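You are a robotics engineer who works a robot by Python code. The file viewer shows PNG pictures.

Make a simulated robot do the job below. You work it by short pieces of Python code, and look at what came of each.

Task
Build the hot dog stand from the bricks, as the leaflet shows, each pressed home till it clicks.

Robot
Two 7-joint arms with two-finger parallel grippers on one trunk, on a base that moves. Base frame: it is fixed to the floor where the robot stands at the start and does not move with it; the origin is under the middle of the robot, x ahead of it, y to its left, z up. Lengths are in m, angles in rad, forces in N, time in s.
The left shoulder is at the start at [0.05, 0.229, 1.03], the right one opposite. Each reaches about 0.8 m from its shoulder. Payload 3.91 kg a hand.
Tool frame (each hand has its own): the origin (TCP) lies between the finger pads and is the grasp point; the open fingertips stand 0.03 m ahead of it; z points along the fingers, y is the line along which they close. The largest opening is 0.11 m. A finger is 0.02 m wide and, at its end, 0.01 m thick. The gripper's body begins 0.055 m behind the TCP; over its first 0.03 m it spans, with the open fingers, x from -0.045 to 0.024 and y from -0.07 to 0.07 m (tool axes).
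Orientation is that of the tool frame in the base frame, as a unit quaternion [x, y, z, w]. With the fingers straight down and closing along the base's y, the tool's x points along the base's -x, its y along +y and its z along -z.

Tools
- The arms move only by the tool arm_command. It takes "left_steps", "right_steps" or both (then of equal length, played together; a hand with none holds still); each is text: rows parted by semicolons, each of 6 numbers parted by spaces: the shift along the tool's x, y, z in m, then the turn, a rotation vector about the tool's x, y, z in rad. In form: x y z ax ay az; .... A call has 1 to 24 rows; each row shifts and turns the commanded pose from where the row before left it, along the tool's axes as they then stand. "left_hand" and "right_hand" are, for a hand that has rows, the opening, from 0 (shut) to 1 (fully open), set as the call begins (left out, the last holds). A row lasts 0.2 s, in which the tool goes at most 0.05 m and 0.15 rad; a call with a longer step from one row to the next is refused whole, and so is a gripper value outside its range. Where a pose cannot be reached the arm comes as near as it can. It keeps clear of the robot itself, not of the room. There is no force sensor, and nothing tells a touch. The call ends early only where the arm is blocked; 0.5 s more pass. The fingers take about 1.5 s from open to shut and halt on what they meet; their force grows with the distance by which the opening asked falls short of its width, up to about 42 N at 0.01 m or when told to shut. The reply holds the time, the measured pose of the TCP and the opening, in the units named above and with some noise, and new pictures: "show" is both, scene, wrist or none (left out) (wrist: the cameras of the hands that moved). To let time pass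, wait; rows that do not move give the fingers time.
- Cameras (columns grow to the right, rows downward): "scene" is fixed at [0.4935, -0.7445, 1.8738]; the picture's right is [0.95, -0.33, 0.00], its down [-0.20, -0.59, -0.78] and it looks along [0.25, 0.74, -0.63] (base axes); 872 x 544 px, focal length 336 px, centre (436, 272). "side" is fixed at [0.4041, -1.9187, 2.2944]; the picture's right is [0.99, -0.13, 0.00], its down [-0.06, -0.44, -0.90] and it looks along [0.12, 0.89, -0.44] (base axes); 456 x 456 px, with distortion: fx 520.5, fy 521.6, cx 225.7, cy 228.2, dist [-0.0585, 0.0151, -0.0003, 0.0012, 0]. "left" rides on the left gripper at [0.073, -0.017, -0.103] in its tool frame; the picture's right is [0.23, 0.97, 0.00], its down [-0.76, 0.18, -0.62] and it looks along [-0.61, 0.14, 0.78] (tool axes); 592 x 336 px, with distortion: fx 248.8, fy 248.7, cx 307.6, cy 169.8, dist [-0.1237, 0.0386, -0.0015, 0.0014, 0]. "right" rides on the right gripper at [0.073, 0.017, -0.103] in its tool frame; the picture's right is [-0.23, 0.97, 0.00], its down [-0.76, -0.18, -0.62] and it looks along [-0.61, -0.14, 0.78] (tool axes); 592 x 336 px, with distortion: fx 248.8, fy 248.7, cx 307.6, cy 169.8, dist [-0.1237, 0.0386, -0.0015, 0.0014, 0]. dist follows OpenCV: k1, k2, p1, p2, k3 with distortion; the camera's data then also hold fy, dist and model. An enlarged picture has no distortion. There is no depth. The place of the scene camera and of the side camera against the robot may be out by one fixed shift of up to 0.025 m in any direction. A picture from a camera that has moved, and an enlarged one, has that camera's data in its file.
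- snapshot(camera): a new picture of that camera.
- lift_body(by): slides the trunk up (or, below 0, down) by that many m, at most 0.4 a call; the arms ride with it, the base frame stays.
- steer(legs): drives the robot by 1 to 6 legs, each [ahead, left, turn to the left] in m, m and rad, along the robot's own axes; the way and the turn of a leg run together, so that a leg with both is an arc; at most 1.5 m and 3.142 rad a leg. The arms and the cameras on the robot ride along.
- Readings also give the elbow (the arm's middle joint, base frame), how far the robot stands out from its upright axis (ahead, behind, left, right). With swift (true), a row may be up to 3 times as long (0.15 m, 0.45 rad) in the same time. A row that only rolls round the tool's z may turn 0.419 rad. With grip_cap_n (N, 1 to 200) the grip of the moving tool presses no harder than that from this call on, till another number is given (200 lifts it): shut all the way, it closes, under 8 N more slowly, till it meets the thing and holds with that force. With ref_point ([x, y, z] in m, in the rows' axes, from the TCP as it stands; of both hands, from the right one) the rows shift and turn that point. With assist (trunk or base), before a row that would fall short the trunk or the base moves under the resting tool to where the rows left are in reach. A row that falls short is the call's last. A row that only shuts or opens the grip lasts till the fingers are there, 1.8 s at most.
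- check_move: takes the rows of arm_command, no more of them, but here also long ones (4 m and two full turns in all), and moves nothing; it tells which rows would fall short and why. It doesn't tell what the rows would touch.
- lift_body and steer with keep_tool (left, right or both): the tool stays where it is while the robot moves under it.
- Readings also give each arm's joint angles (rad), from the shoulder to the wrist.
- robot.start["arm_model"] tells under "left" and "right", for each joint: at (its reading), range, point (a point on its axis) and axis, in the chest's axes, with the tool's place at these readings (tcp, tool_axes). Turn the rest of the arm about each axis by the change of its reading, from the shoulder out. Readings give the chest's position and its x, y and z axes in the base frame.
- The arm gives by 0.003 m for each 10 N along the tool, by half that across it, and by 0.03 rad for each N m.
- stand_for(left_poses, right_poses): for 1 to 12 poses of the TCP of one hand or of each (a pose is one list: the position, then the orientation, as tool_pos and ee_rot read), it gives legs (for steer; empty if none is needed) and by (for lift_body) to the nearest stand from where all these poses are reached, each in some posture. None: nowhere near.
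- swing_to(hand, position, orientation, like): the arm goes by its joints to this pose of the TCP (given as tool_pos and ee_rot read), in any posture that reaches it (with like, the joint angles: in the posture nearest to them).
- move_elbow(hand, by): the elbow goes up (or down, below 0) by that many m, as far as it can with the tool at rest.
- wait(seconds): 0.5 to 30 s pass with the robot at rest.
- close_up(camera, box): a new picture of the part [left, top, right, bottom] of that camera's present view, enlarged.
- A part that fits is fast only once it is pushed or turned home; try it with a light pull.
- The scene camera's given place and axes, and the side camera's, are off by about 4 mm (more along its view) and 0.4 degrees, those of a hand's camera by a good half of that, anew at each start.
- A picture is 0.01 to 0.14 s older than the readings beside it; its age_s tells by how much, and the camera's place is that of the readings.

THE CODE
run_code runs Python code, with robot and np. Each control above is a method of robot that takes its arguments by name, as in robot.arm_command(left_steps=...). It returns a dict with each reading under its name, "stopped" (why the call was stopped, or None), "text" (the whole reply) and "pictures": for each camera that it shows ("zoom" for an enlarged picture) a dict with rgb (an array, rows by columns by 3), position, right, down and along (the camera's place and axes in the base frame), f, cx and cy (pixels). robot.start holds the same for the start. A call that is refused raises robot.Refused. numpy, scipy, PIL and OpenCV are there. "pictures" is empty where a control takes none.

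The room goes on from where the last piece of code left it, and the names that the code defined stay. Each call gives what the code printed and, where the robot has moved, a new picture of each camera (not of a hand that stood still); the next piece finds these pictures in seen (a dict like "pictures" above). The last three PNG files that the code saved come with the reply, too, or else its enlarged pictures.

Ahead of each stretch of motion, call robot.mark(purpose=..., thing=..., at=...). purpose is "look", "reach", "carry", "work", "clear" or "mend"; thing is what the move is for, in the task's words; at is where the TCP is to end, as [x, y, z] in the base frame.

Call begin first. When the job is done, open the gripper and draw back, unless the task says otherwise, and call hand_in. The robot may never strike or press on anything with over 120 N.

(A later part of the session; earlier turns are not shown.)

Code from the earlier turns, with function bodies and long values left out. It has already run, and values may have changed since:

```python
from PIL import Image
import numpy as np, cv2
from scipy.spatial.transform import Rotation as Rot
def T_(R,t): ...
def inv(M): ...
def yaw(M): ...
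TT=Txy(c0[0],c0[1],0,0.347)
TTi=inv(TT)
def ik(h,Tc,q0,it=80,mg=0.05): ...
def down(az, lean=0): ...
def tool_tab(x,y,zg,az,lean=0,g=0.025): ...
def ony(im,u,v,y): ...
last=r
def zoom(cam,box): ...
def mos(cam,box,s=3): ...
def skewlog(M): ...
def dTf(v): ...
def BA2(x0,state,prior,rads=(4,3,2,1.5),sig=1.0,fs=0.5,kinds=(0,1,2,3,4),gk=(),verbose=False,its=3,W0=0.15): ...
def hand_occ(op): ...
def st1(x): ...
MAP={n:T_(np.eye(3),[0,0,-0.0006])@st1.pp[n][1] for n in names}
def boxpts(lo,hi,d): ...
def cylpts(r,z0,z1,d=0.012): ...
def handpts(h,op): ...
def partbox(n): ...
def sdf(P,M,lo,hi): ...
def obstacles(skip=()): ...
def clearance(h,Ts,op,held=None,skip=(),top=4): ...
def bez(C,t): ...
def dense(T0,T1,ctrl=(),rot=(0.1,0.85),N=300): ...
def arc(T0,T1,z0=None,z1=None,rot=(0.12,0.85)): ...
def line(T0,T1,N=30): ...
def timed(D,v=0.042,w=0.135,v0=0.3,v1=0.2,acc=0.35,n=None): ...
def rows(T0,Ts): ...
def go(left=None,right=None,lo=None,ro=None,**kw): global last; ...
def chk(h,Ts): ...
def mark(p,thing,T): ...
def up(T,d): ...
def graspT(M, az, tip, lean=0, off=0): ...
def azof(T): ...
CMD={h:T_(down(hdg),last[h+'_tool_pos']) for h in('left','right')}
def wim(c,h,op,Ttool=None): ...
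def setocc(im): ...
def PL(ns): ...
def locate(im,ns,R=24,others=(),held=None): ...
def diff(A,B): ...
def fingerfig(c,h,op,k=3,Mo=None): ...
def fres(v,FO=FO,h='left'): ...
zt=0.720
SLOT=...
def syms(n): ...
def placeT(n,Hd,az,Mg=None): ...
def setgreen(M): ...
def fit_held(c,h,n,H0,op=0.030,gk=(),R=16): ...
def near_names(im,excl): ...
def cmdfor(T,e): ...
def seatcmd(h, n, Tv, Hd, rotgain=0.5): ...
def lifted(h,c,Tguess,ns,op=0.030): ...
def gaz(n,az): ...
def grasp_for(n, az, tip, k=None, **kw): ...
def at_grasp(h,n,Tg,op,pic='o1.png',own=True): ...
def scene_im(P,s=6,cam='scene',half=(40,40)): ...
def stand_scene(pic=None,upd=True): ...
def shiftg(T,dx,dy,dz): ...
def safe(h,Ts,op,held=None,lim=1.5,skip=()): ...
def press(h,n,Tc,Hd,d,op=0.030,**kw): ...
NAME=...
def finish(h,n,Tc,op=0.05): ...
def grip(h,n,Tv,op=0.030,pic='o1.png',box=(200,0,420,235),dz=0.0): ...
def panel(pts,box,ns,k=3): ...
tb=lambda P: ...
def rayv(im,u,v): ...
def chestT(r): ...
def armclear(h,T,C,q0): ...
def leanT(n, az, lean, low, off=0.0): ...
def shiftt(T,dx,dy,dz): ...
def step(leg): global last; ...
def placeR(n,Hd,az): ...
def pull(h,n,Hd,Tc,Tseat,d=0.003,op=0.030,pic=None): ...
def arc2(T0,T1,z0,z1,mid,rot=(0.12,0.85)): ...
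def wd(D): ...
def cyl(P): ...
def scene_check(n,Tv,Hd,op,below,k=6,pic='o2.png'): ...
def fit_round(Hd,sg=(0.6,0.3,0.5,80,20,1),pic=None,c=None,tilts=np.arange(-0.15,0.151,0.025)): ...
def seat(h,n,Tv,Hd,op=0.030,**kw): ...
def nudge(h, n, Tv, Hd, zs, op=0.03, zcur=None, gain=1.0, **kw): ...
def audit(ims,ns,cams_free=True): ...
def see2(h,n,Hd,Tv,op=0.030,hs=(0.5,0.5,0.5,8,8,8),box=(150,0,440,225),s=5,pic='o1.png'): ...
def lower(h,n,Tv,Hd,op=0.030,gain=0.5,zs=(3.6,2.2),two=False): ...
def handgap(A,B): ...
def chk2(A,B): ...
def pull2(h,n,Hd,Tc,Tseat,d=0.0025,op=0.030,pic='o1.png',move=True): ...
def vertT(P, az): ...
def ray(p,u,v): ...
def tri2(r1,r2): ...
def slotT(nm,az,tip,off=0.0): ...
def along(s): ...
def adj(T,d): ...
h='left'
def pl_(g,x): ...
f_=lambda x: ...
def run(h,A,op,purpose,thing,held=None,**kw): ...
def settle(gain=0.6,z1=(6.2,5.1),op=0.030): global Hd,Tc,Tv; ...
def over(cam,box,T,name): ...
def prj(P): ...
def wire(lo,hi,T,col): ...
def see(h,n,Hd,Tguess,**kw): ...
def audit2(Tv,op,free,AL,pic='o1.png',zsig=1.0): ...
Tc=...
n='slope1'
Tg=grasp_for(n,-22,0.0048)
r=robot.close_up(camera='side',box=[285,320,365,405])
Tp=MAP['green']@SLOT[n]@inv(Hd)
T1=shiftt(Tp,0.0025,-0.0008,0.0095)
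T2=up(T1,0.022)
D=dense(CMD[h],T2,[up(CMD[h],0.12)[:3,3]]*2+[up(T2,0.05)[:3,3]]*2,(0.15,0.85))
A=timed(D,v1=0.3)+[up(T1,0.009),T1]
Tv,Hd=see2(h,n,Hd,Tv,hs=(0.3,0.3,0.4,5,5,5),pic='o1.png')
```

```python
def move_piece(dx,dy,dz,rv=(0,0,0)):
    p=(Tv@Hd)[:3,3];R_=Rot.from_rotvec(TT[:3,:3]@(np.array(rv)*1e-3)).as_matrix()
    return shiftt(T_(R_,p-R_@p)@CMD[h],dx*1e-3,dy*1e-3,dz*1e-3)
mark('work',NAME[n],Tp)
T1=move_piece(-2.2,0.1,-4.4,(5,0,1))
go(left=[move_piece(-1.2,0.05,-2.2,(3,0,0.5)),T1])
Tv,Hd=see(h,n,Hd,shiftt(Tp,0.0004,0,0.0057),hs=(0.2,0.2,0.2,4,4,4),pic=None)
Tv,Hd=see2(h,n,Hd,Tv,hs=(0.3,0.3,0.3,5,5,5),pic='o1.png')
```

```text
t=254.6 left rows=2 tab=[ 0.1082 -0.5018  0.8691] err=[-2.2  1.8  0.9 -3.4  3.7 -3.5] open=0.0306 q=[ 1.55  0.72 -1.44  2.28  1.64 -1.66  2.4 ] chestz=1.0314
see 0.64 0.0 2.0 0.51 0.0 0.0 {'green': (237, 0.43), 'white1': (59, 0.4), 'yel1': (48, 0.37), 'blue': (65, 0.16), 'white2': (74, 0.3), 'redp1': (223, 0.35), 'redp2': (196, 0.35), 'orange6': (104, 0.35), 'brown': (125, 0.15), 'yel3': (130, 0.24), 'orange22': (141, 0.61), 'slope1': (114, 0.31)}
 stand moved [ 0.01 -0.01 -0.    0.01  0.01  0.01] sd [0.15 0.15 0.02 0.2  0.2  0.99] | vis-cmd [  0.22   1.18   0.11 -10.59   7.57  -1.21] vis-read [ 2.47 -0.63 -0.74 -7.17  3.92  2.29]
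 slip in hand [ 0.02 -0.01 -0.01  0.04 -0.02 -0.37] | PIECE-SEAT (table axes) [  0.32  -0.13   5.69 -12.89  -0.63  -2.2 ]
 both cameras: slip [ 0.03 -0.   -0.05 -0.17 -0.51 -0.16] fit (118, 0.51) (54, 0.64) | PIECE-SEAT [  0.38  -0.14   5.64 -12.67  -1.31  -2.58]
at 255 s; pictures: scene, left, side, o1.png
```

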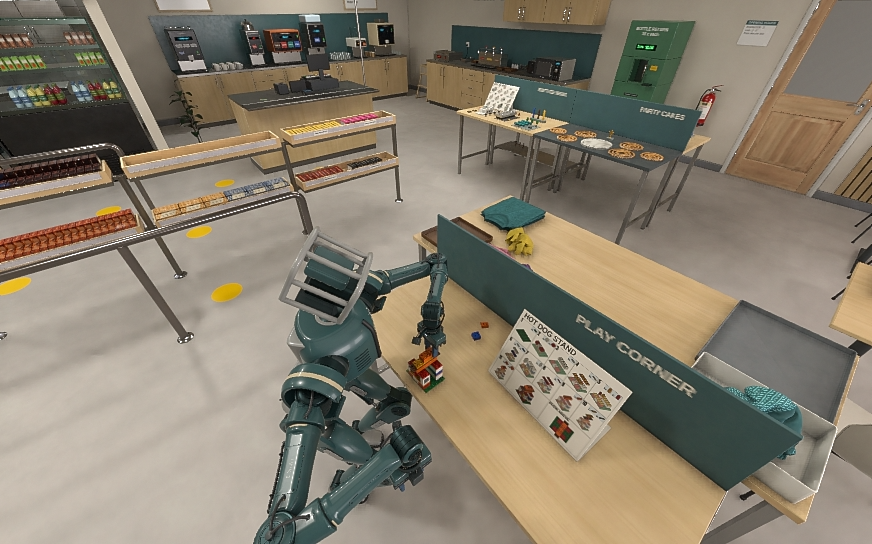

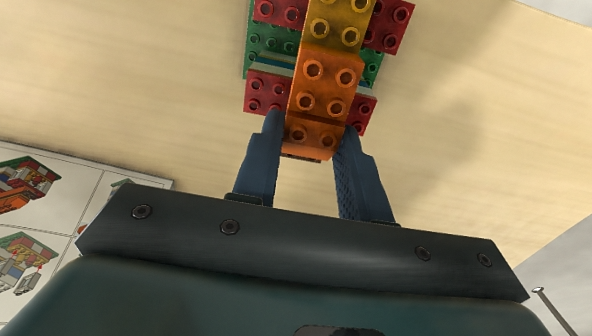

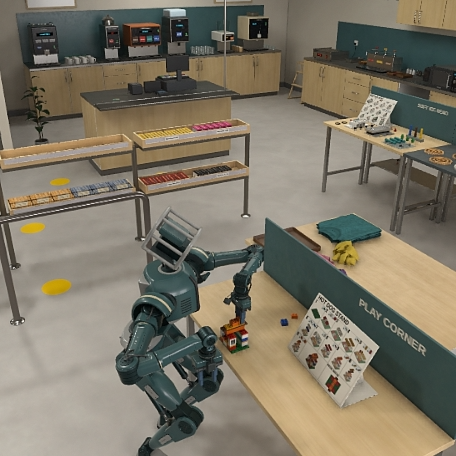

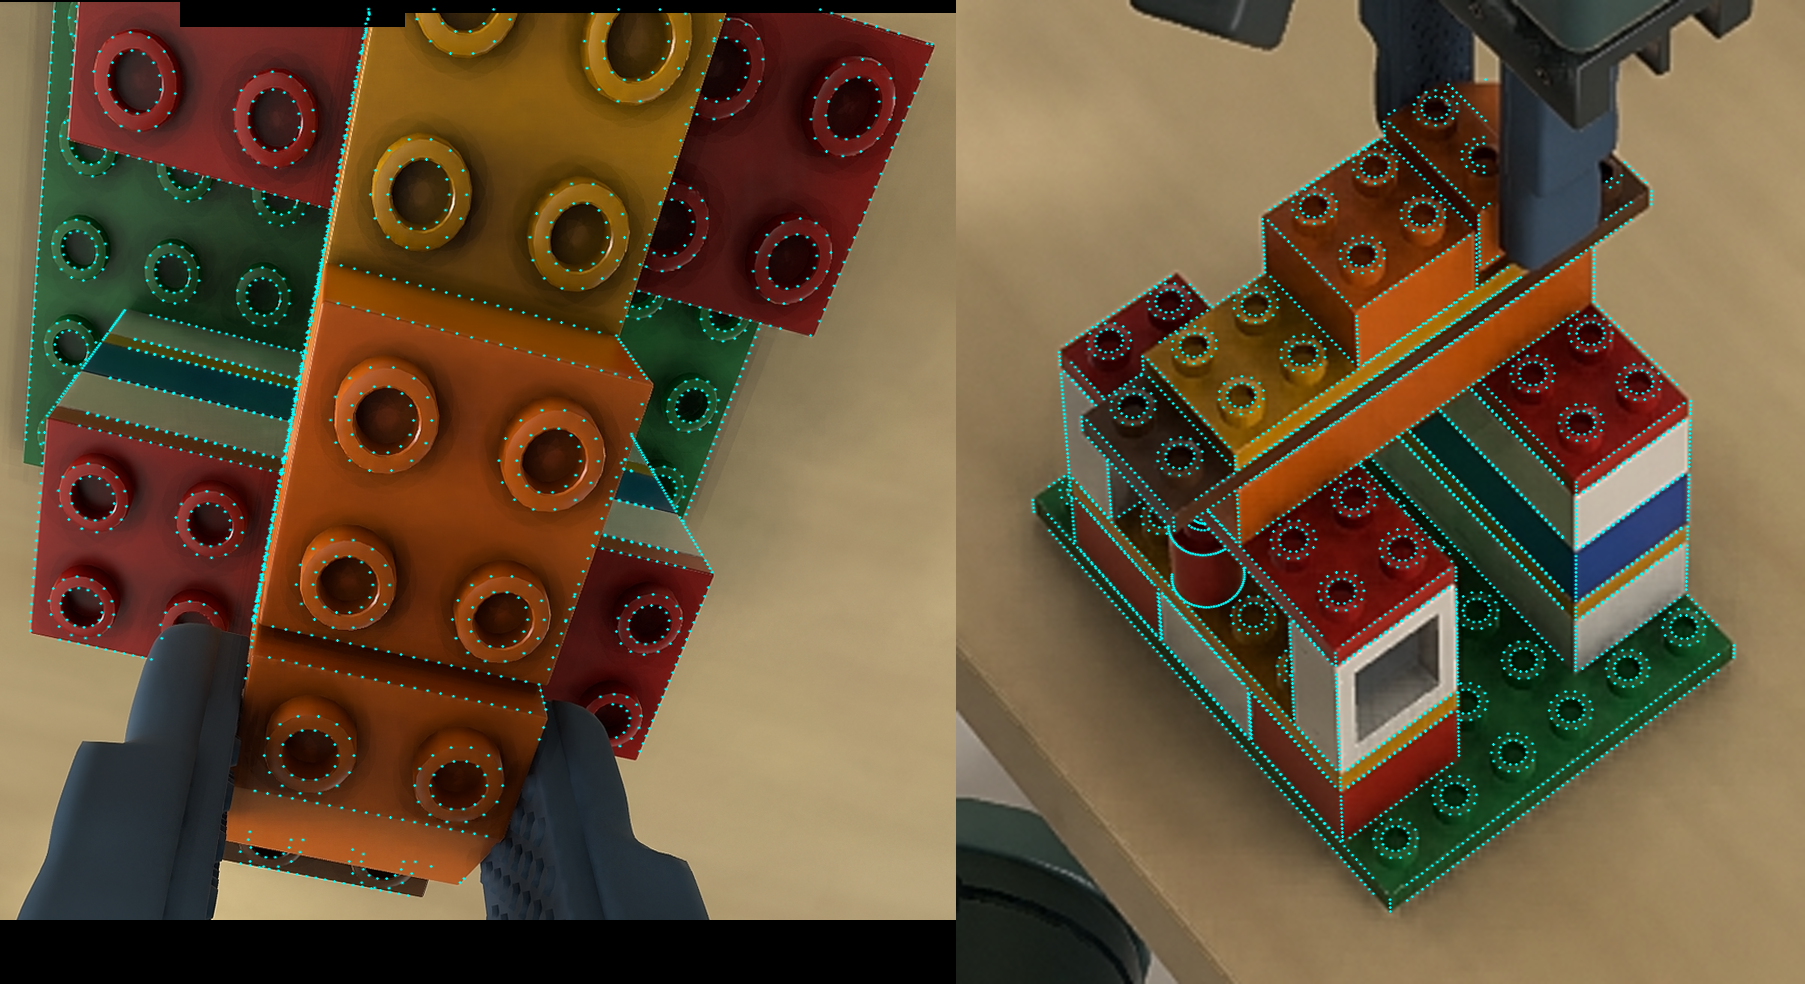

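```python
Tc,Tv,Hd=lower(h,n,Tv,Hd,gain=0.4,zs=(3.8,2.4),two=True)
if see.e[2]<3.95 and np.hypot(*see.e[:2])<0.5:
    Tv,Hd=press(h,n,Tc,Hd,0.0085,pic=None)
    Tv,Hd=see2(h,n,Hd,Tv,hs=(0.4,0.4,0.4,8,8,8),pic='o2.png')
    if see.e[2]<0.7:
        Tseat=Tv.copy();z0r=last['left_tool_pos'][2];e=pull2(h,n,Hd,Tc,Tseat,d=0.003);print(pull2.ok,'reading rose',last['left_tool_pos'][2]-z0r)
r=robot.close_up(camera='side',box=[205,305,265,365]);Image.fromarray(r['pictures']['zoom']['rgb']).resize((900,900),Image.LANCZOS).save('o3.png')
```

```text
t=255.2 left rows=2 tab=[ 0.109  -0.5018  0.865 ] err=[-1.2  1.8 -0.  -3.4  3.7 -3.5] open=0.0306 q=[ 1.54  0.72 -1.44  2.28  1.64 -1.66  2.4 ] chestz=1.0315
see 0.63 2.0 0.0 0.51 0.0 0.0 {'green': (263, 0.51), 'white1': (62, 0.34), 'yel1': (48, 0.41), 'blue': (64, 0.15), 'white2': (75, 0.31), 'redp1': (216, 0.35), 'redp2': (200, 0.42), 'orange6': (102, 0.35), 'brown': (135, 0.17), 'yel3': (136, 0.3), 'orange22': (138, 0.61), 'slope1': (108, 0.27)}
 stand moved [ 0.01  0.   -0.   -0.    0.01  0.05] sd [0.15 0.15 0.02 0.2  0.2  0.99] | vis-cmd [ 0.11  1.19  1.71 -9.81  7.67 -0.46] vis-read [ 1.35 -0.57  1.72 -6.39  4.01  3.04]
 slip in hand [ 0.01 -0.01 -0.   -0.79  0.12 -0.16] | PIECE-SEAT (table axes) [  0.09  -0.05   4.01 -13.06  -0.96  -1.82]
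 both cameras: slip [ 0.02 -0.04 -0.   -1.12 -0.43  0.32] fit (116, 0.53) (44, 0.69) | PIECE-SEAT [  0.1   -0.07   4.04 -13.5   -2.03  -1.6 ]
at 255 s; pictures: scene, side, o3.png
```

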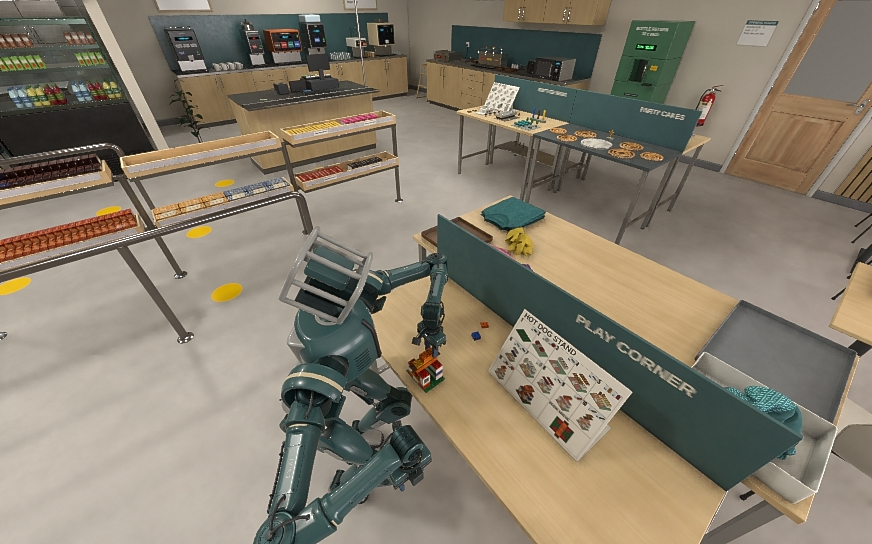

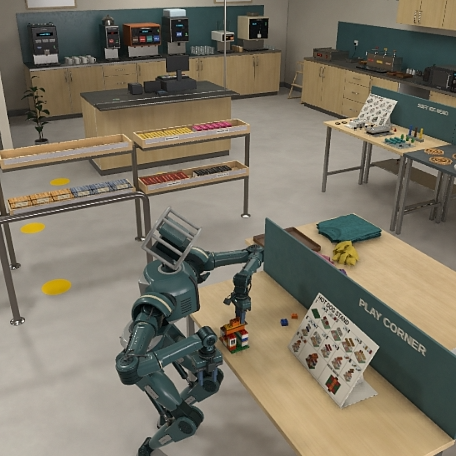

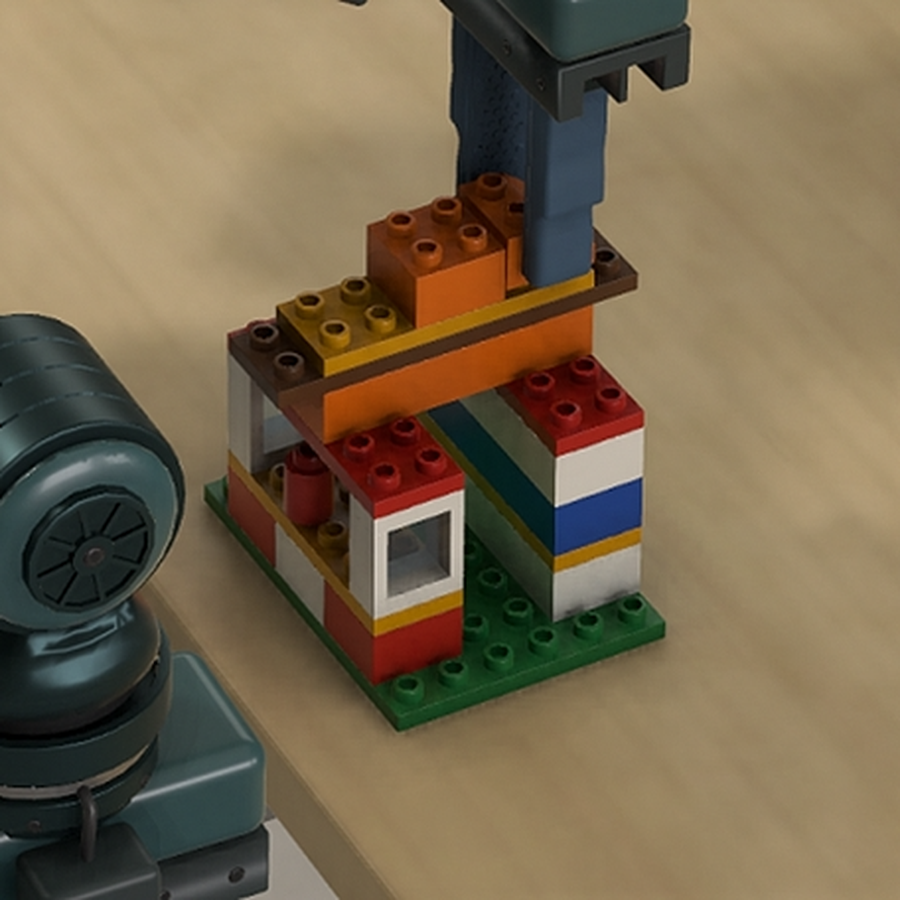

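```python
Tc=up(Tc,0.0004)
Tv,Hd=press(h,n,Tc,Hd,0.008,pic=None)
Tv,Hd=see2(h,n,Hd,Tv,hs=(0.4,0.4,0.4,8,8,8),pic='o2.png')
if see.e[2]<0.8:
    Tseat=Tv.copy();z0r=last['left_tool_pos'][2];e=pull2(h,n,Hd,Tc,Tseat,d=0.003);print(pull2.ok,'reading rose',last['left_tool_pos'][2]-z0r)
r=robot.close_up(camera='side',box=[205,305,265,365]);Image.fromarray(r['pictures']['zoom']['rgb']).resize((900,900),Image.LANCZOS).save('o3.png')
```

```text
t=255.9 left rows=3 tab=[ 0.1096 -0.5032  0.8639] err=[ -0.7   0.4   8.9 -10.6  -3.3  -1.5] open=0.0306 q=[ 1.53  0.72 -1.45  2.28  1.62 -1.65  2.4 ] chestz=1.0313
see 0.59 6.0 0.0 0.5 0.0 1.0 {'green': (264, 0.5), 'white1': (59, 0.3), 'yel1': (49, 0.35), 'blue': (68, 0.13), 'white2': (72, 0.32), 'redp1': (216, 0.43), 'redp2': (197, 0.38), 'orange6': (102, 0.2), 'brown': (152, 0.19), 'yel3': (166, 0.33), 'orange22': (172, 0.55), 'slope1': (108, 0.38)}
 stand moved [ 0.02  0.01  0.   -0.01  0.02  0.06] sd [0.15 0.15 0.02 0.2  0.2  0.99] | vis-cmd [ -0.13   1.12   8.34 -13.04   1.2   -0.4 ] vis-read [ 0.54  0.73 -0.55 -2.42  4.46  1.07]
 slip in hand [ 0.1   0.09 -0.13  1.18  0.27 -1.09] | PIECE-SEAT (table axes) [  0.17  -0.15   0.51 -15.43  -7.71  -2.43]
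 both cameras: slip [ 0.07  0.03 -0.12  0.79 -0.67  0.09] fit (115, 0.54) (44, 0.42) | PIECE-SEAT [  0.25  -0.13   0.44 -15.05  -8.43  -2.55]
t=256.9 left rows=3 tab=[ 0.1092 -0.5023  0.8657] err=[-1.1  1.3 -0.3 -1.8  1.4 -3.5] open=0.0306 q=[ 1.54  0.72 -1.44  2.28  1.63 -1.66  2.4 ] chestz=1.0311
PULL: stand shift in picture 0.65 0.0 0.0 [-0.06 -0.27  0.1  -2.67  0.48 -0.41] piece-seat [  0.25  -0.1    0.39 -15.09 -10.64  -1.53] slip [ 0.02  0.02 -0.04  0.4   0.46  0.6 ] {(0, 0): (262, 0.49), (0, 4): (61, 0.25), (0, 5): (48, 0.48), (0, 9): (67, 0.19), (0, 10): (74, 0.32), (0, 13): (219, 0.38), (0, 14): (205, 0.36), (0, 15): (102, 0.2), (0, 16): (146, 0.16), (0, 17): (169, 0.25), (0, 18): (191, 0.6), (0, 19): (108, 0.36)}
lift [   nan -0.002] {} hand vs seated [ 0.  0. -2. -0. -0.  0.] vis-cmd [ -0.12   1.13  -4.61 -13.47   1.12  -0.63]
True reading rose 0.0018000000000000238
at 257 s; pictures: scene, side, o2.png, o1.png, o3.png
```

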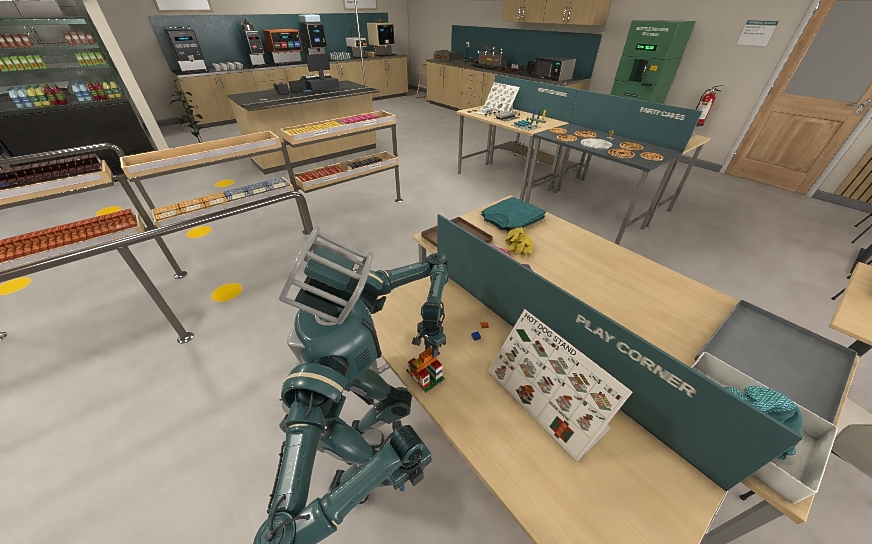

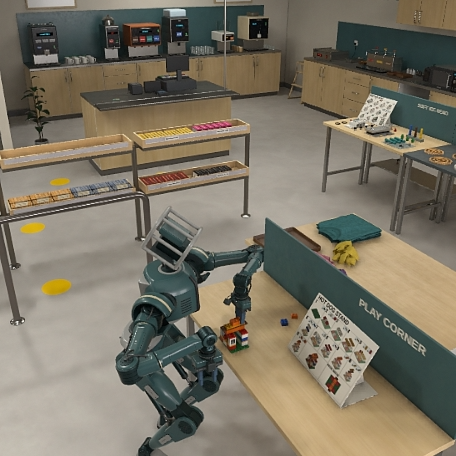

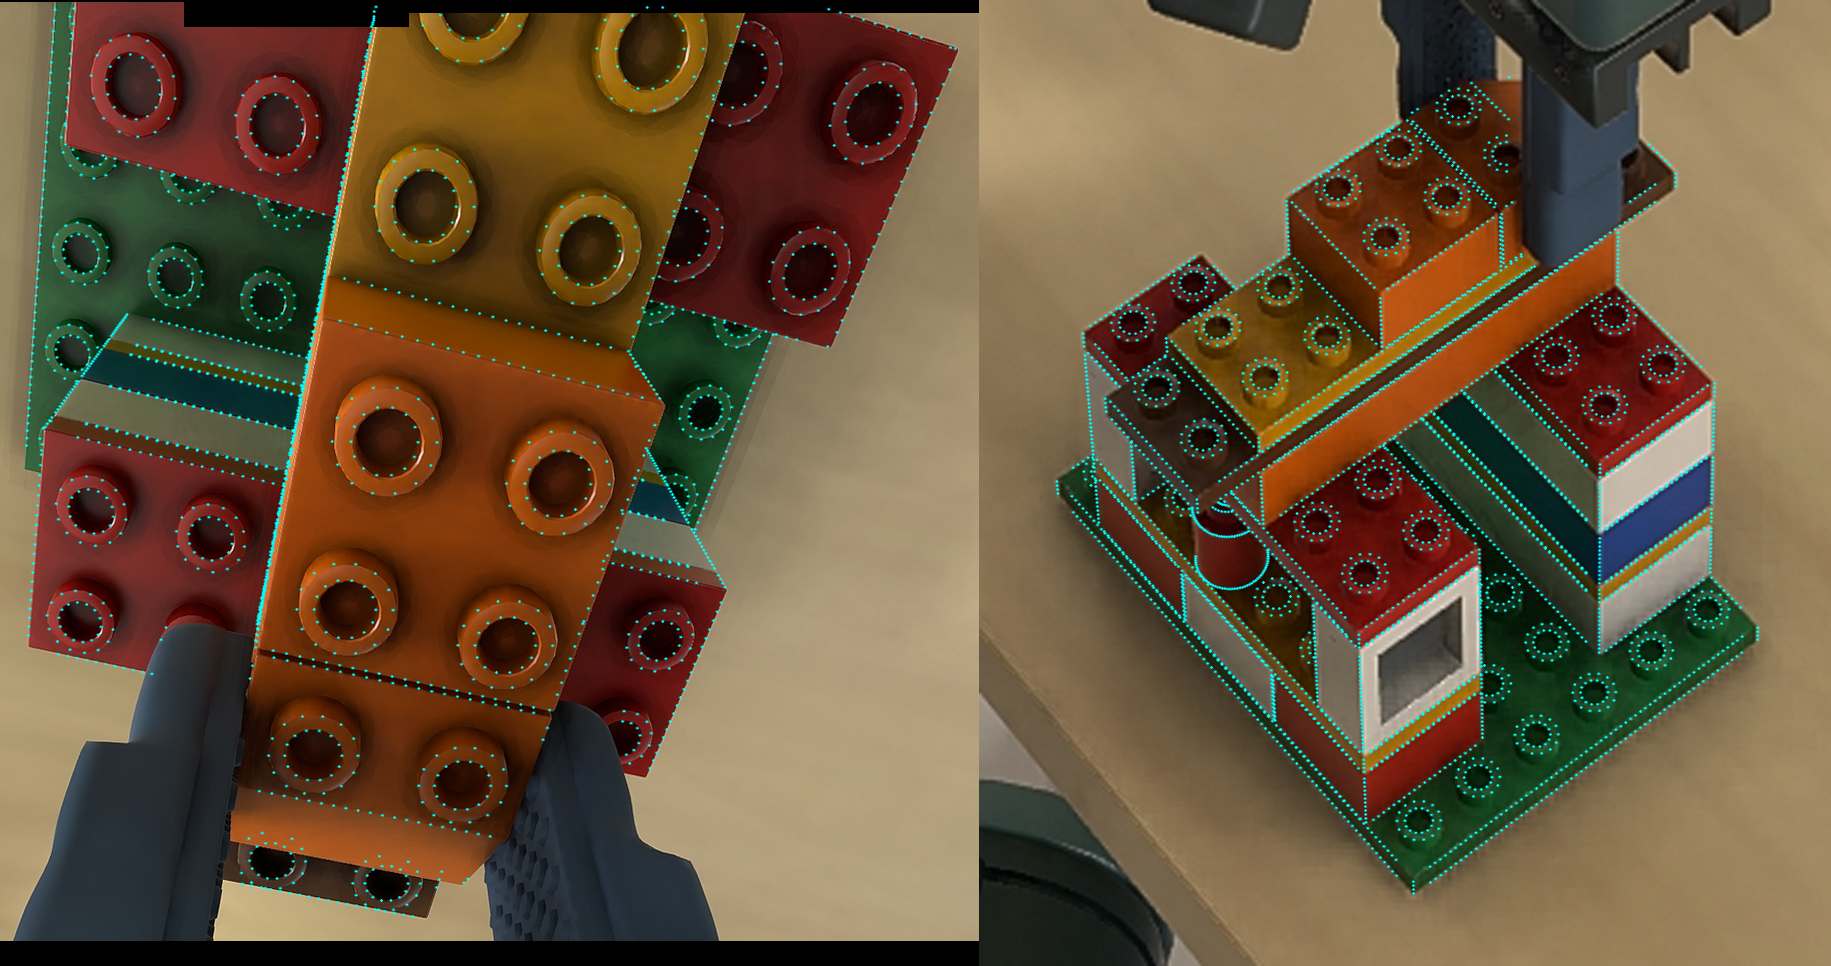

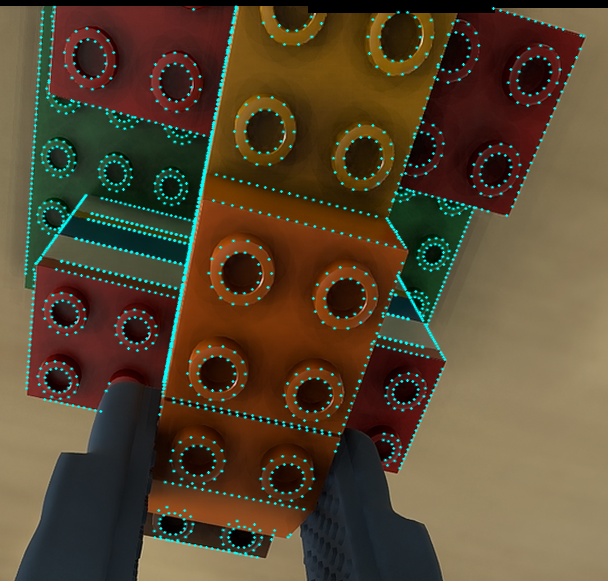

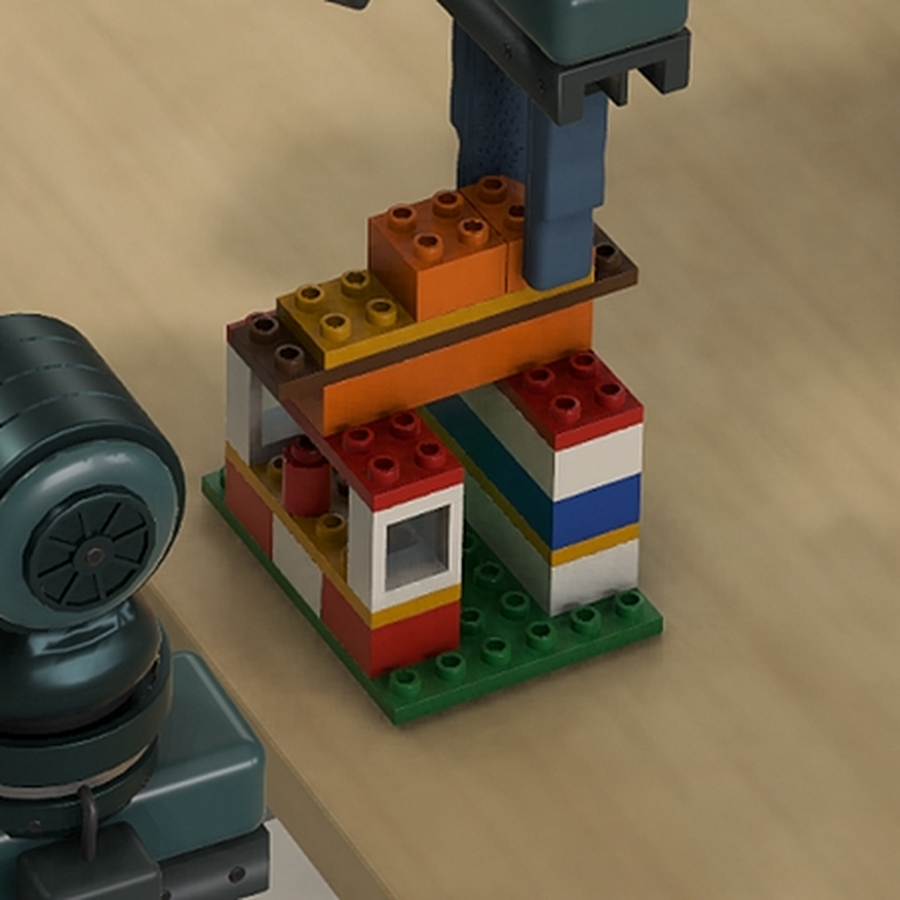

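```python
finish(h,n,Tc,op=0.048)
n='slope2';Tg=grasp_for(n,-123,0.005);print(azof(Tg),np.degrees(yaw(TTi@MAP[n])),np.degrees(yaw(TTi@MAP['green']@SLOT[n])),tb((MAP['green']@SLOT[n])[:3,3]))
D=arc(CMD[h],Tg,0.945,0.87,(0.15,0.86));A=timed(D);print(np.round(wd(A),3));print(clearance(h,D[5::5]+[Tg],0.048,top=8))
run(h,A,0.048,'reach',NAME[n],lo=0.048)
Tv=at_grasp(h,n,Tg,0.048);print('tip over table',(Tv[2,3]-0.03-zt)*1e3);stand_scene('o2.png')
```

```text
t=257.4 left rows=1 tab=[ 0.1088 -0.5026  0.8636] err=[-1.5  1.   0.6 -4.1 -0.3 -3.5] open=0.0306 q=[ 1.53  0.72 -1.45  2.28  1.62 -1.66  2.4 ] chestz=1.0312
t=257.9 left rows=1 tab=[ 0.1089 -0.5025  0.8638] err=[-1.4  1.1  0.8  2.2  0.7 -1.6] open=0.0476 q=[ 1.54  0.72 -1.45  2.28  1.63 -1.66  2.4 ] chestz=1.0312
-122.88724142573896 57.11275857426102 -178.8973571139452 [ 0.0465 -0.5043  0.8288]
[0.295 0.303 0.31  0.317 0.324 0.333 0.344 0.355 0.367 0.381 0.394 0.409 0.424 0.439 0.454 0.468 0.481 0.493 0.501 0.505 0.507]
[(('finger', 'table'), (5.0, 59)), (('finger', 'slope1'), (7.6, 0)), (('finger', 'slope2'), (7.9, 57)), (('finger', 'orange22'), (9.3, 0)), (('finger', 'yel3'), (10.0, 0)), (('finger', 'brown'), (15.0, 0)), (('finger', 'orange6'), (20.8, 0)), (('finger', 'blue22'), (34.9, 59))]
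21 [(('finger', 'table'), (5.0, 20)), (('finger', 'slope1'), (7.7, 0)), (('finger', 'slope2'), (8.0, 19)), (('finger', 'orange22'), (9.7, 0)), (('finger', 'yel3'), (21.1, 0))]
t=262.6 left rows=21 tab=[ 0.4478 -0.463   0.754 ] err=[-1.   0.1 -1.   3.2  3.2 -1.2] open=0.0476 q=[ 1.29  0.98 -1.42  1.32  1.44 -1.45 -0.99] chestz=1.0335
locate 0.66 -2.0 4.0 {'slope2': (179, 0.22)} sd [0.85 0.95 0.32 6.66 5.87 3.02]
 vis-target [ 0.45  0.12 -0.51  0.62  1.8  -4.77] vis-cmd [ 0.45  0.12 -0.51  0.62  1.8  -4.77] vis-read [ 1.48  0.01  0.49 -2.54 -1.36 -3.57]
tip over table 4.488638538602818
stand by scene camera [-0.24  0.04 -3.35] {'green': (384, 0.28), 'white22': (63, 0.37), 'redB': (116, 0.19), 'redA': (65, 0.39), 'white1': (156, 0.18), 'yel1': (127, 0.34), 'yel2': (190, 0.28), 'redR': (60, 0.64), 'blue': (133, 0.25), 'white2': (119, 0.5), 'win1': (136, 0.17), 'win2': (58, 0.32), 'redp1': (186, 0.41), 'redp2': (252, 0.3), 'orange6': (159, 0.29), 'brown': (304, 0.17), 'yel3': (233, 0.41), 'orange22': (189, 0.52), 'slope1': (122, 0.45)}
at 263 s; pictures: scene, left, side, o1.png, o2.png
```

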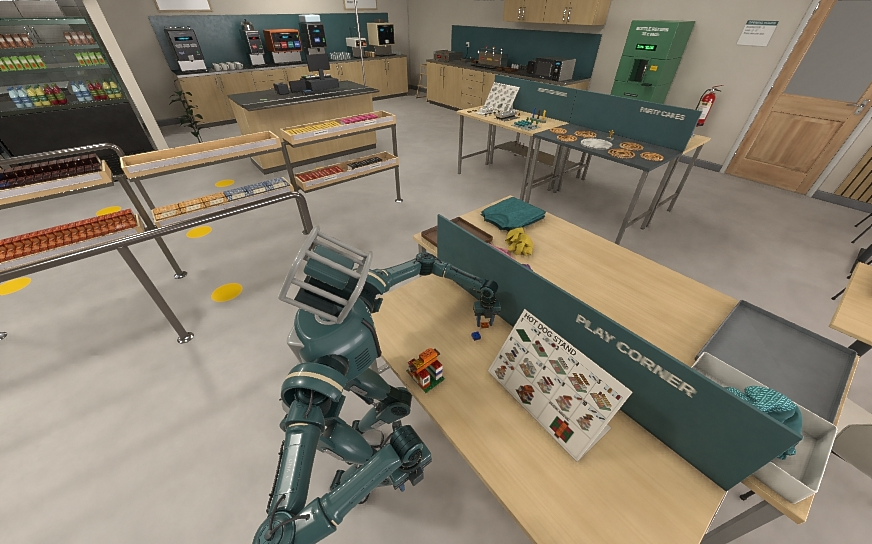

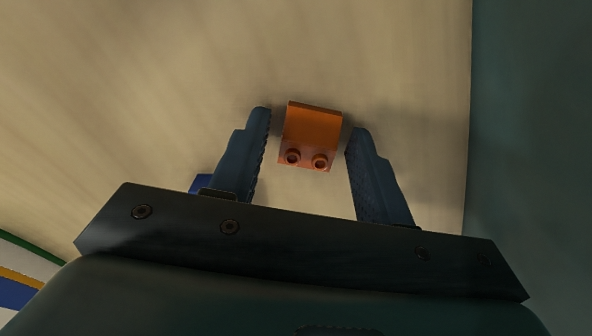

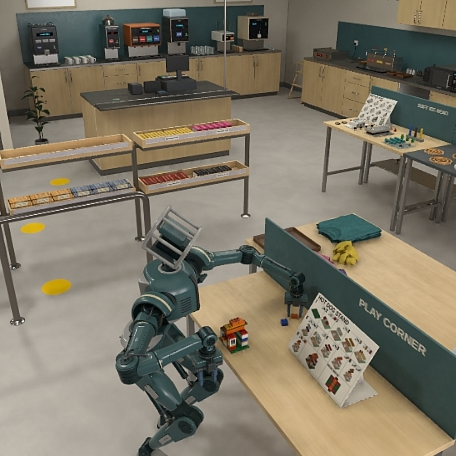

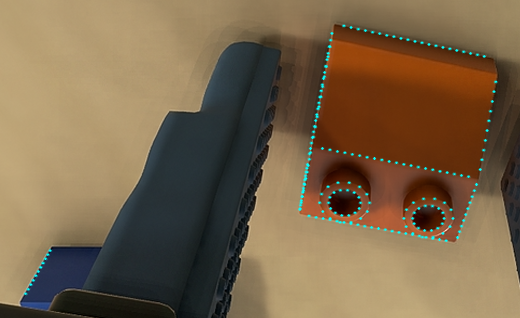

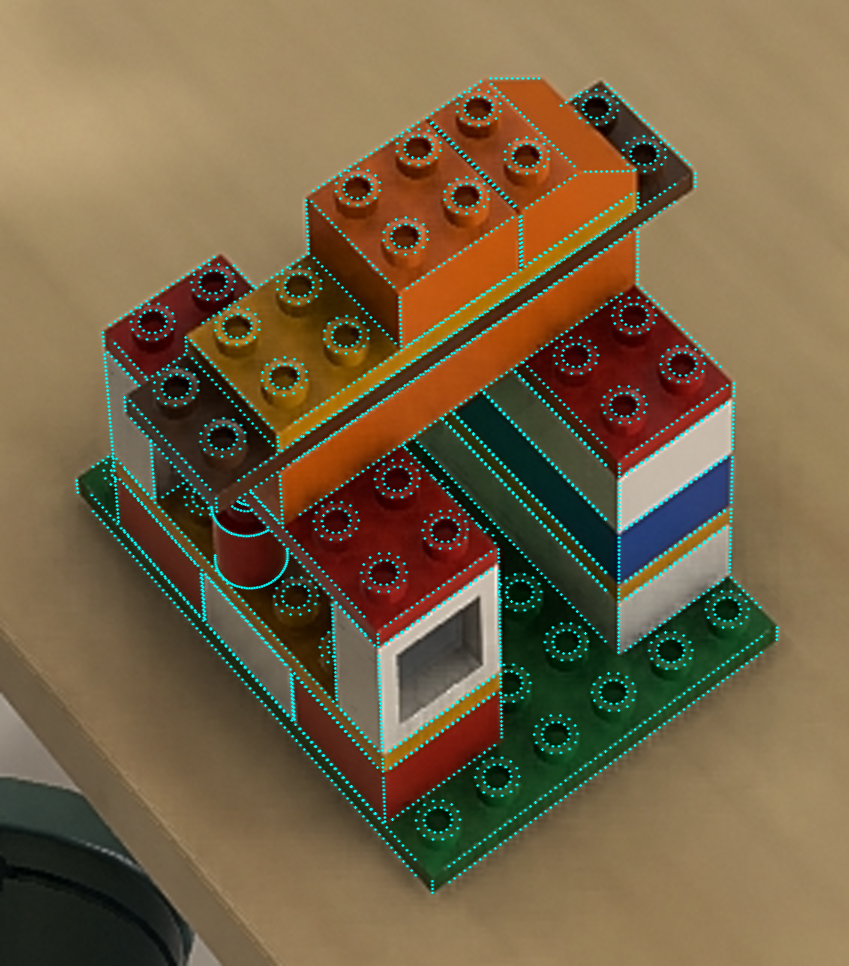

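```python
Hd=grip(h,n,Tv,pic='o2.png')
Tp=MAP['green']@SLOT[n]@inv(Hd);print(tb(Tp[:3,3]),azof(Tp));assert abs(azof(Tp))<5
T1=shiftt(Tp,-0.003,-0.0008,0.0095);T2=up(T1,0.024)
D=dense(CMD[h],T2,[up(CMD[h],0.13)[:3,3]]*2+[up(T2,0.035)[:3,3]]*2,(0.1,0.93));A=timed(D,v1=0.3)+[up(T1,0.010),T1]
print(np.round(wd(A),3));print(clearance(h,D[5::5]+A[-3:],0.031,held=(n,Hd),top=8))
run(h,A,0.031,'carry',NAME[n],held=(n,Hd))
Tv,Hd=see(h,n,Hd,shiftt(Tp,-0.0025,0,0.009),pic=None)
Tv,Hd=see2(h,n,Hd,Tv,hs=(0.3,0.3,0.4,5,5,5),pic='o1.png')
```

```text
t=263.3 left rows=1 tab=[ 0.4476 -0.4629  0.7541] err=[-1.3  0.2 -0.9  3.2  3.2 -1.2] open=0.0306 q=[ 1.29  0.98 -1.42  1.32  1.44 -1.45 -0.99] chestz=1.0335
held slope2 0.65 2.0 -2.0 {(0, 0): (115, 0.2)} pos [ 0.3  -0.16 34.54] zaxis [ -17.    -4.  -999.8] xaxis [999.8  -4.4 -17. ] sd [ 0.18  0.2   0.29 12.72  8.54  9.77]
 vs before grip [  0.63  -0.09  -0.05  -2.27 -16.57  -0.42]
[ 0.0463 -0.5036  0.8633] 0.6624439227741961
[0.504 0.498 0.485 0.468 0.45  0.43  0.409 0.388 0.368 0.349 0.332 0.318 0.306 0.297 0.291 0.287 0.285 0.283 0.282 0.279 0.277 0.276]
[(('held', 'orange22'), (3.0, 60)), (('held', 'yel3'), (5.2, 61)), (('finger', 'orange22'), (8.7, 61)), (('finger', 'yel3'), (9.5, 61)), (('held', 'table'), (10.6, 0)), (('held', 'brown'), (11.6, 61)), (('finger', 'table'), (15.5, 0)), (('finger', 'brown'), (15.9, 61))]
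22 [(('held', 'orange22'), (3.0, 20)), (('held', 'yel3'), (5.2, 21)), (('finger', 'orange22'), (8.7, 21)), (('finger', 'yel3'), (9.5, 21)), (('held', 'brown'), (11.6, 21))]
t=268.1 left rows=22 tab=[ 0.0413 -0.5037  0.873 ] err=[-2.   0.8  0.2  1.6  3.3 -8.8] open=0.0306 q=[ 1.62  0.51 -1.48  2.34  1.67 -1.64  2.66] chestz=1.0307
see 0.59 0.0 0.0 0.6 -1.0 0.0 {'green': (326, 0.35), 'white22': (69, 0.32), 'redB': (54, 0.38), 'redA': (63, 0.3), 'white1': (13, 0.56), 'yel1': (16, 0.32), 'yel2': (154, 0.25), 'redR': (20, 0.4), 'blue': (17, 0.35), 'white2': (11, 0.79), 'win1': (75, 0.11), 'win2': (78, 0.11), 'redp1': (27, 0.73), 'redp2': (269, 0.36), 'orange6': (34, 0.5), 'brown': (138, 0.26), 'yel3': (56, 0.36), 'orange22': (132, 0.31), 'slope1': (13, 0.34), 'slope2': (112, 0.17)}
 stand moved [ 0.01 -0.   -0.    0.01  0.01  0.16] sd [0.15 0.15 0.02 0.2  0.2  0.99] | vis-cmd [ 0.87  1.26  0.53 -3.26  5.97 -7.87] vis-read [ 2.86  0.47  0.36 -4.83  2.72  0.97]
 slip in hand [-0.25  0.06  0.05  1.94 16.74 -1.53] | PIECE-SEAT (table axes) [ -2.08   0.3   10.08  -5.02 -10.78  -9.52]
 both cameras: slip [ 0.02  0.01 -0.02  0.    0.69 -0.04] fit (119, 0.28) (31, 0.51) | PIECE-SEAT [ -2.08   0.25  10.07  -4.49 -11.45  -9.42]
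at 268 s; pictures: scene, left, side, o2.png, o1.png
```

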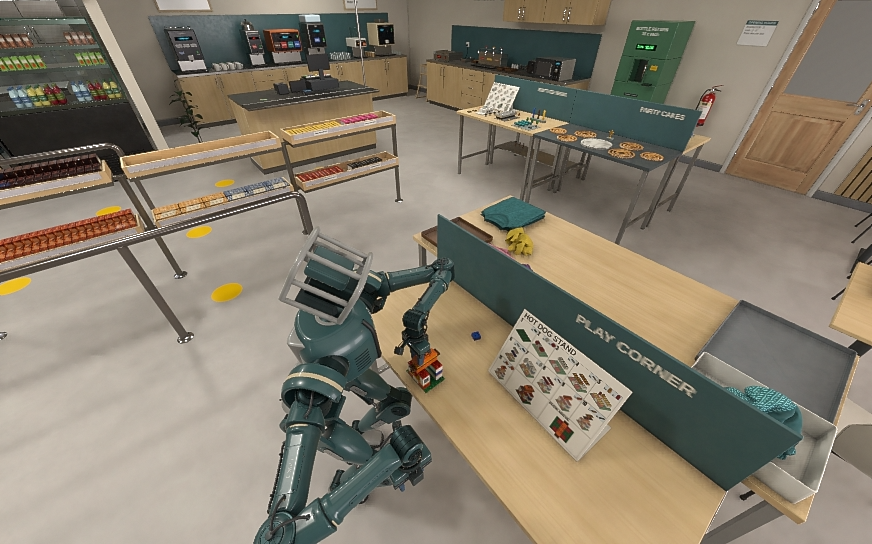

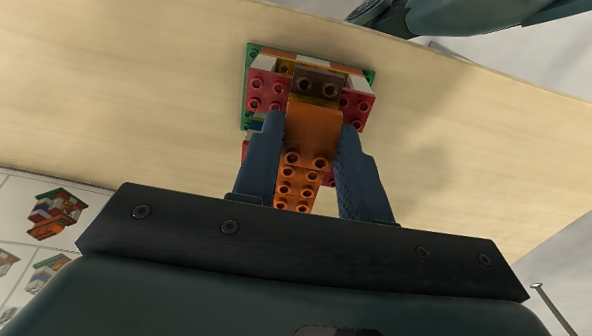

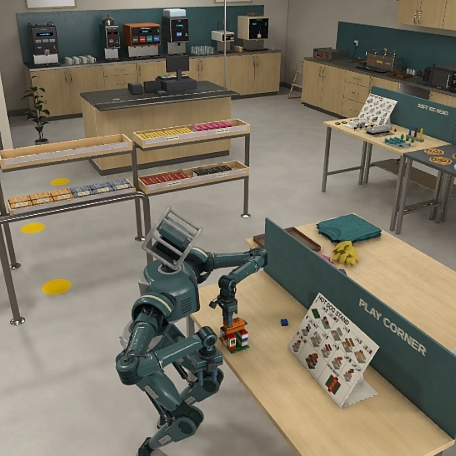

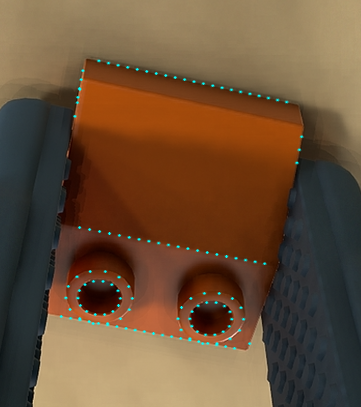

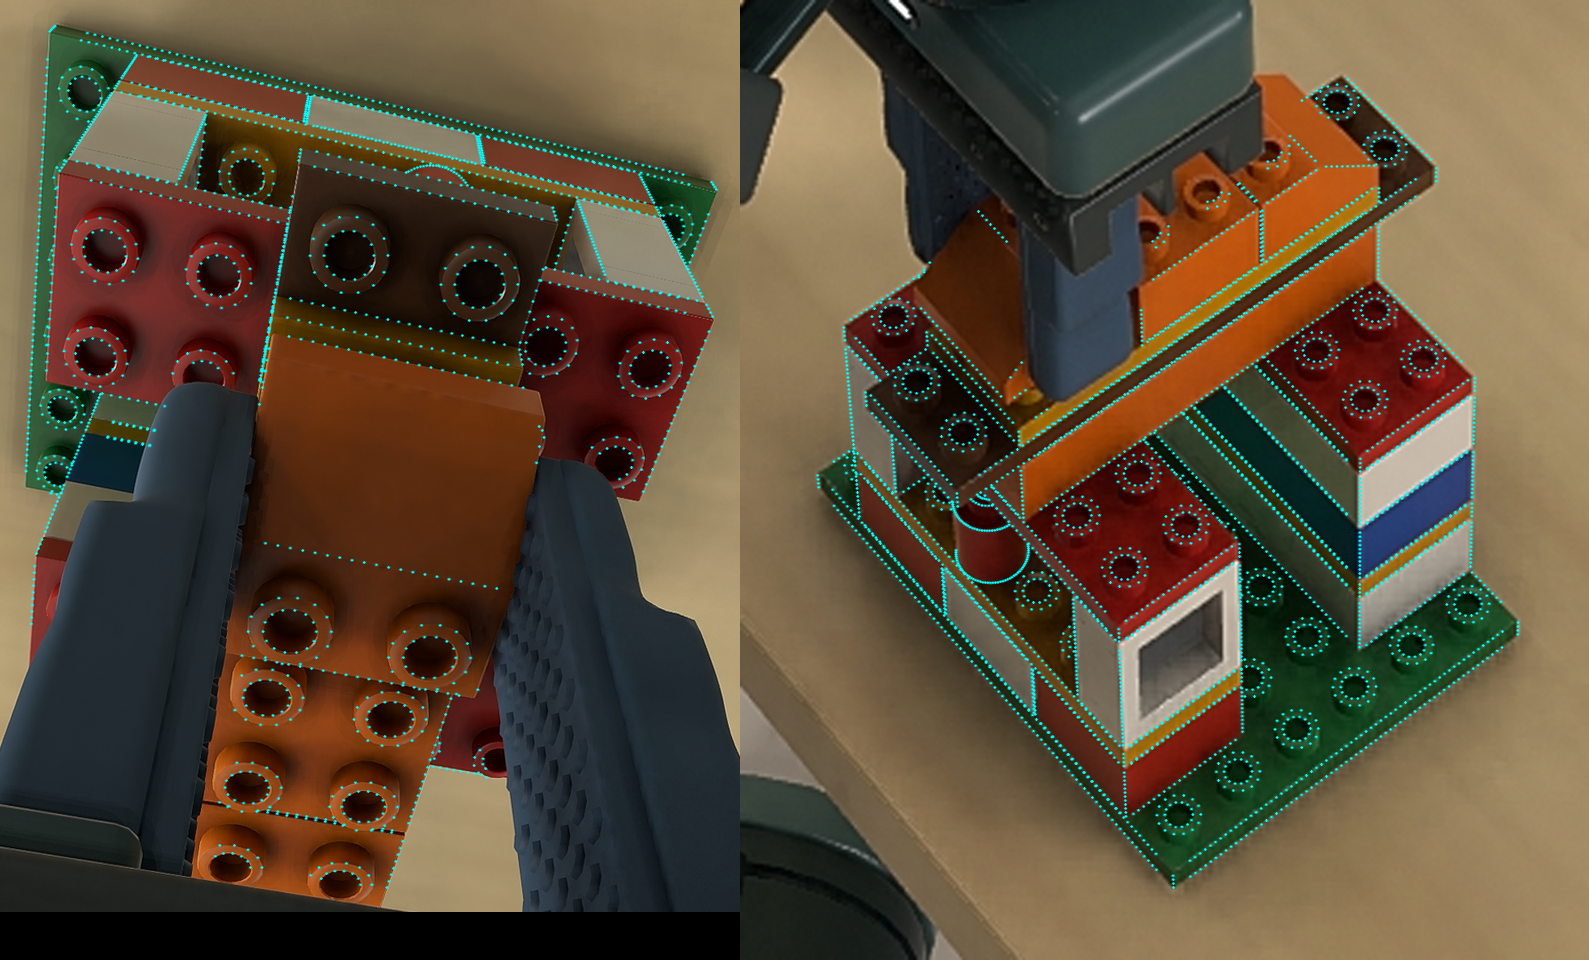

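```python
mark('work',NAME[n],Tp)
go(left=[move_piece(0.8,-0.05,-2.2,(2,5,4)),move_piece(1.6,-0.1,-4.4,(3,8,7))])
Tp=MAP['green']@SLOT[n]@inv(Hd)
Tv,Hd=see(h,n,Hd,shiftt(Tp,-0.0004,0,0.0057),hs=(0.2,0.2,0.2,4,4,4),pic=None)
Tv,Hd=see2(h,n,Hd,Tv,hs=(0.3,0.3,0.3,5,5,5),pic='o1.png')
```

```text
t=269.0 left rows=2 tab=[ 0.044  -0.504   0.8686] err=[-1.1  0.6  0.2  3.1 -1.4 -5.6] open=0.0306 q=[ 1.61  0.52 -1.49  2.34  1.66 -1.63  2.66] chestz=1.0306
see 0.62 0.0 0.0 0.59 0.0 1.0 {'green': (320, 0.43), 'white22': (69, 0.26), 'redB': (55, 0.35), 'redA': (61, 0.3), 'white1': (13, 0.43), 'yel1': (15, 0.3), 'yel2': (152, 0.23), 'redR': (17, 0.36), 'blue': (18, 0.55), 'white2': (11, 0.67), 'win1': (76, 0.12), 'win2': (77, 0.19), 'redp1': (32, 0.65), 'redp2': (275, 0.34), 'orange6': (35, 0.41), 'brown': (137, 0.28), 'yel3': (43, 0.61), 'orange22': (134, 0.28), 'slope1': (31, 0.2), 'slope2': (108, 0.15)}
 stand moved [ 0.    0.01  0.   -0.01 -0.    0.03] sd [0.15 0.15 0.02 0.2  0.2  0.99] | vis-cmd [ 0.59  1.07  0.63 -0.24  5.47 -6.56] vis-read [ 1.72  0.43  0.47 -3.3   6.9  -0.94]
 slip in hand [-0.04 -0.05  0.03 -0.5   0.89 -0.73] | PIECE-SEAT (table axes) [-0.73  0.17  5.78  1.65 -4.88 -2.07]
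 both cameras: slip [ 0.02  0.   -0.04 -0.4   0.49 -0.27] fit (110, 0.28) (28, 0.65) | PIECE-SEAT [-0.73  0.14  5.77  2.64 -5.46 -1.77]
at 269 s; pictures: scene, left, side, o1.png
```

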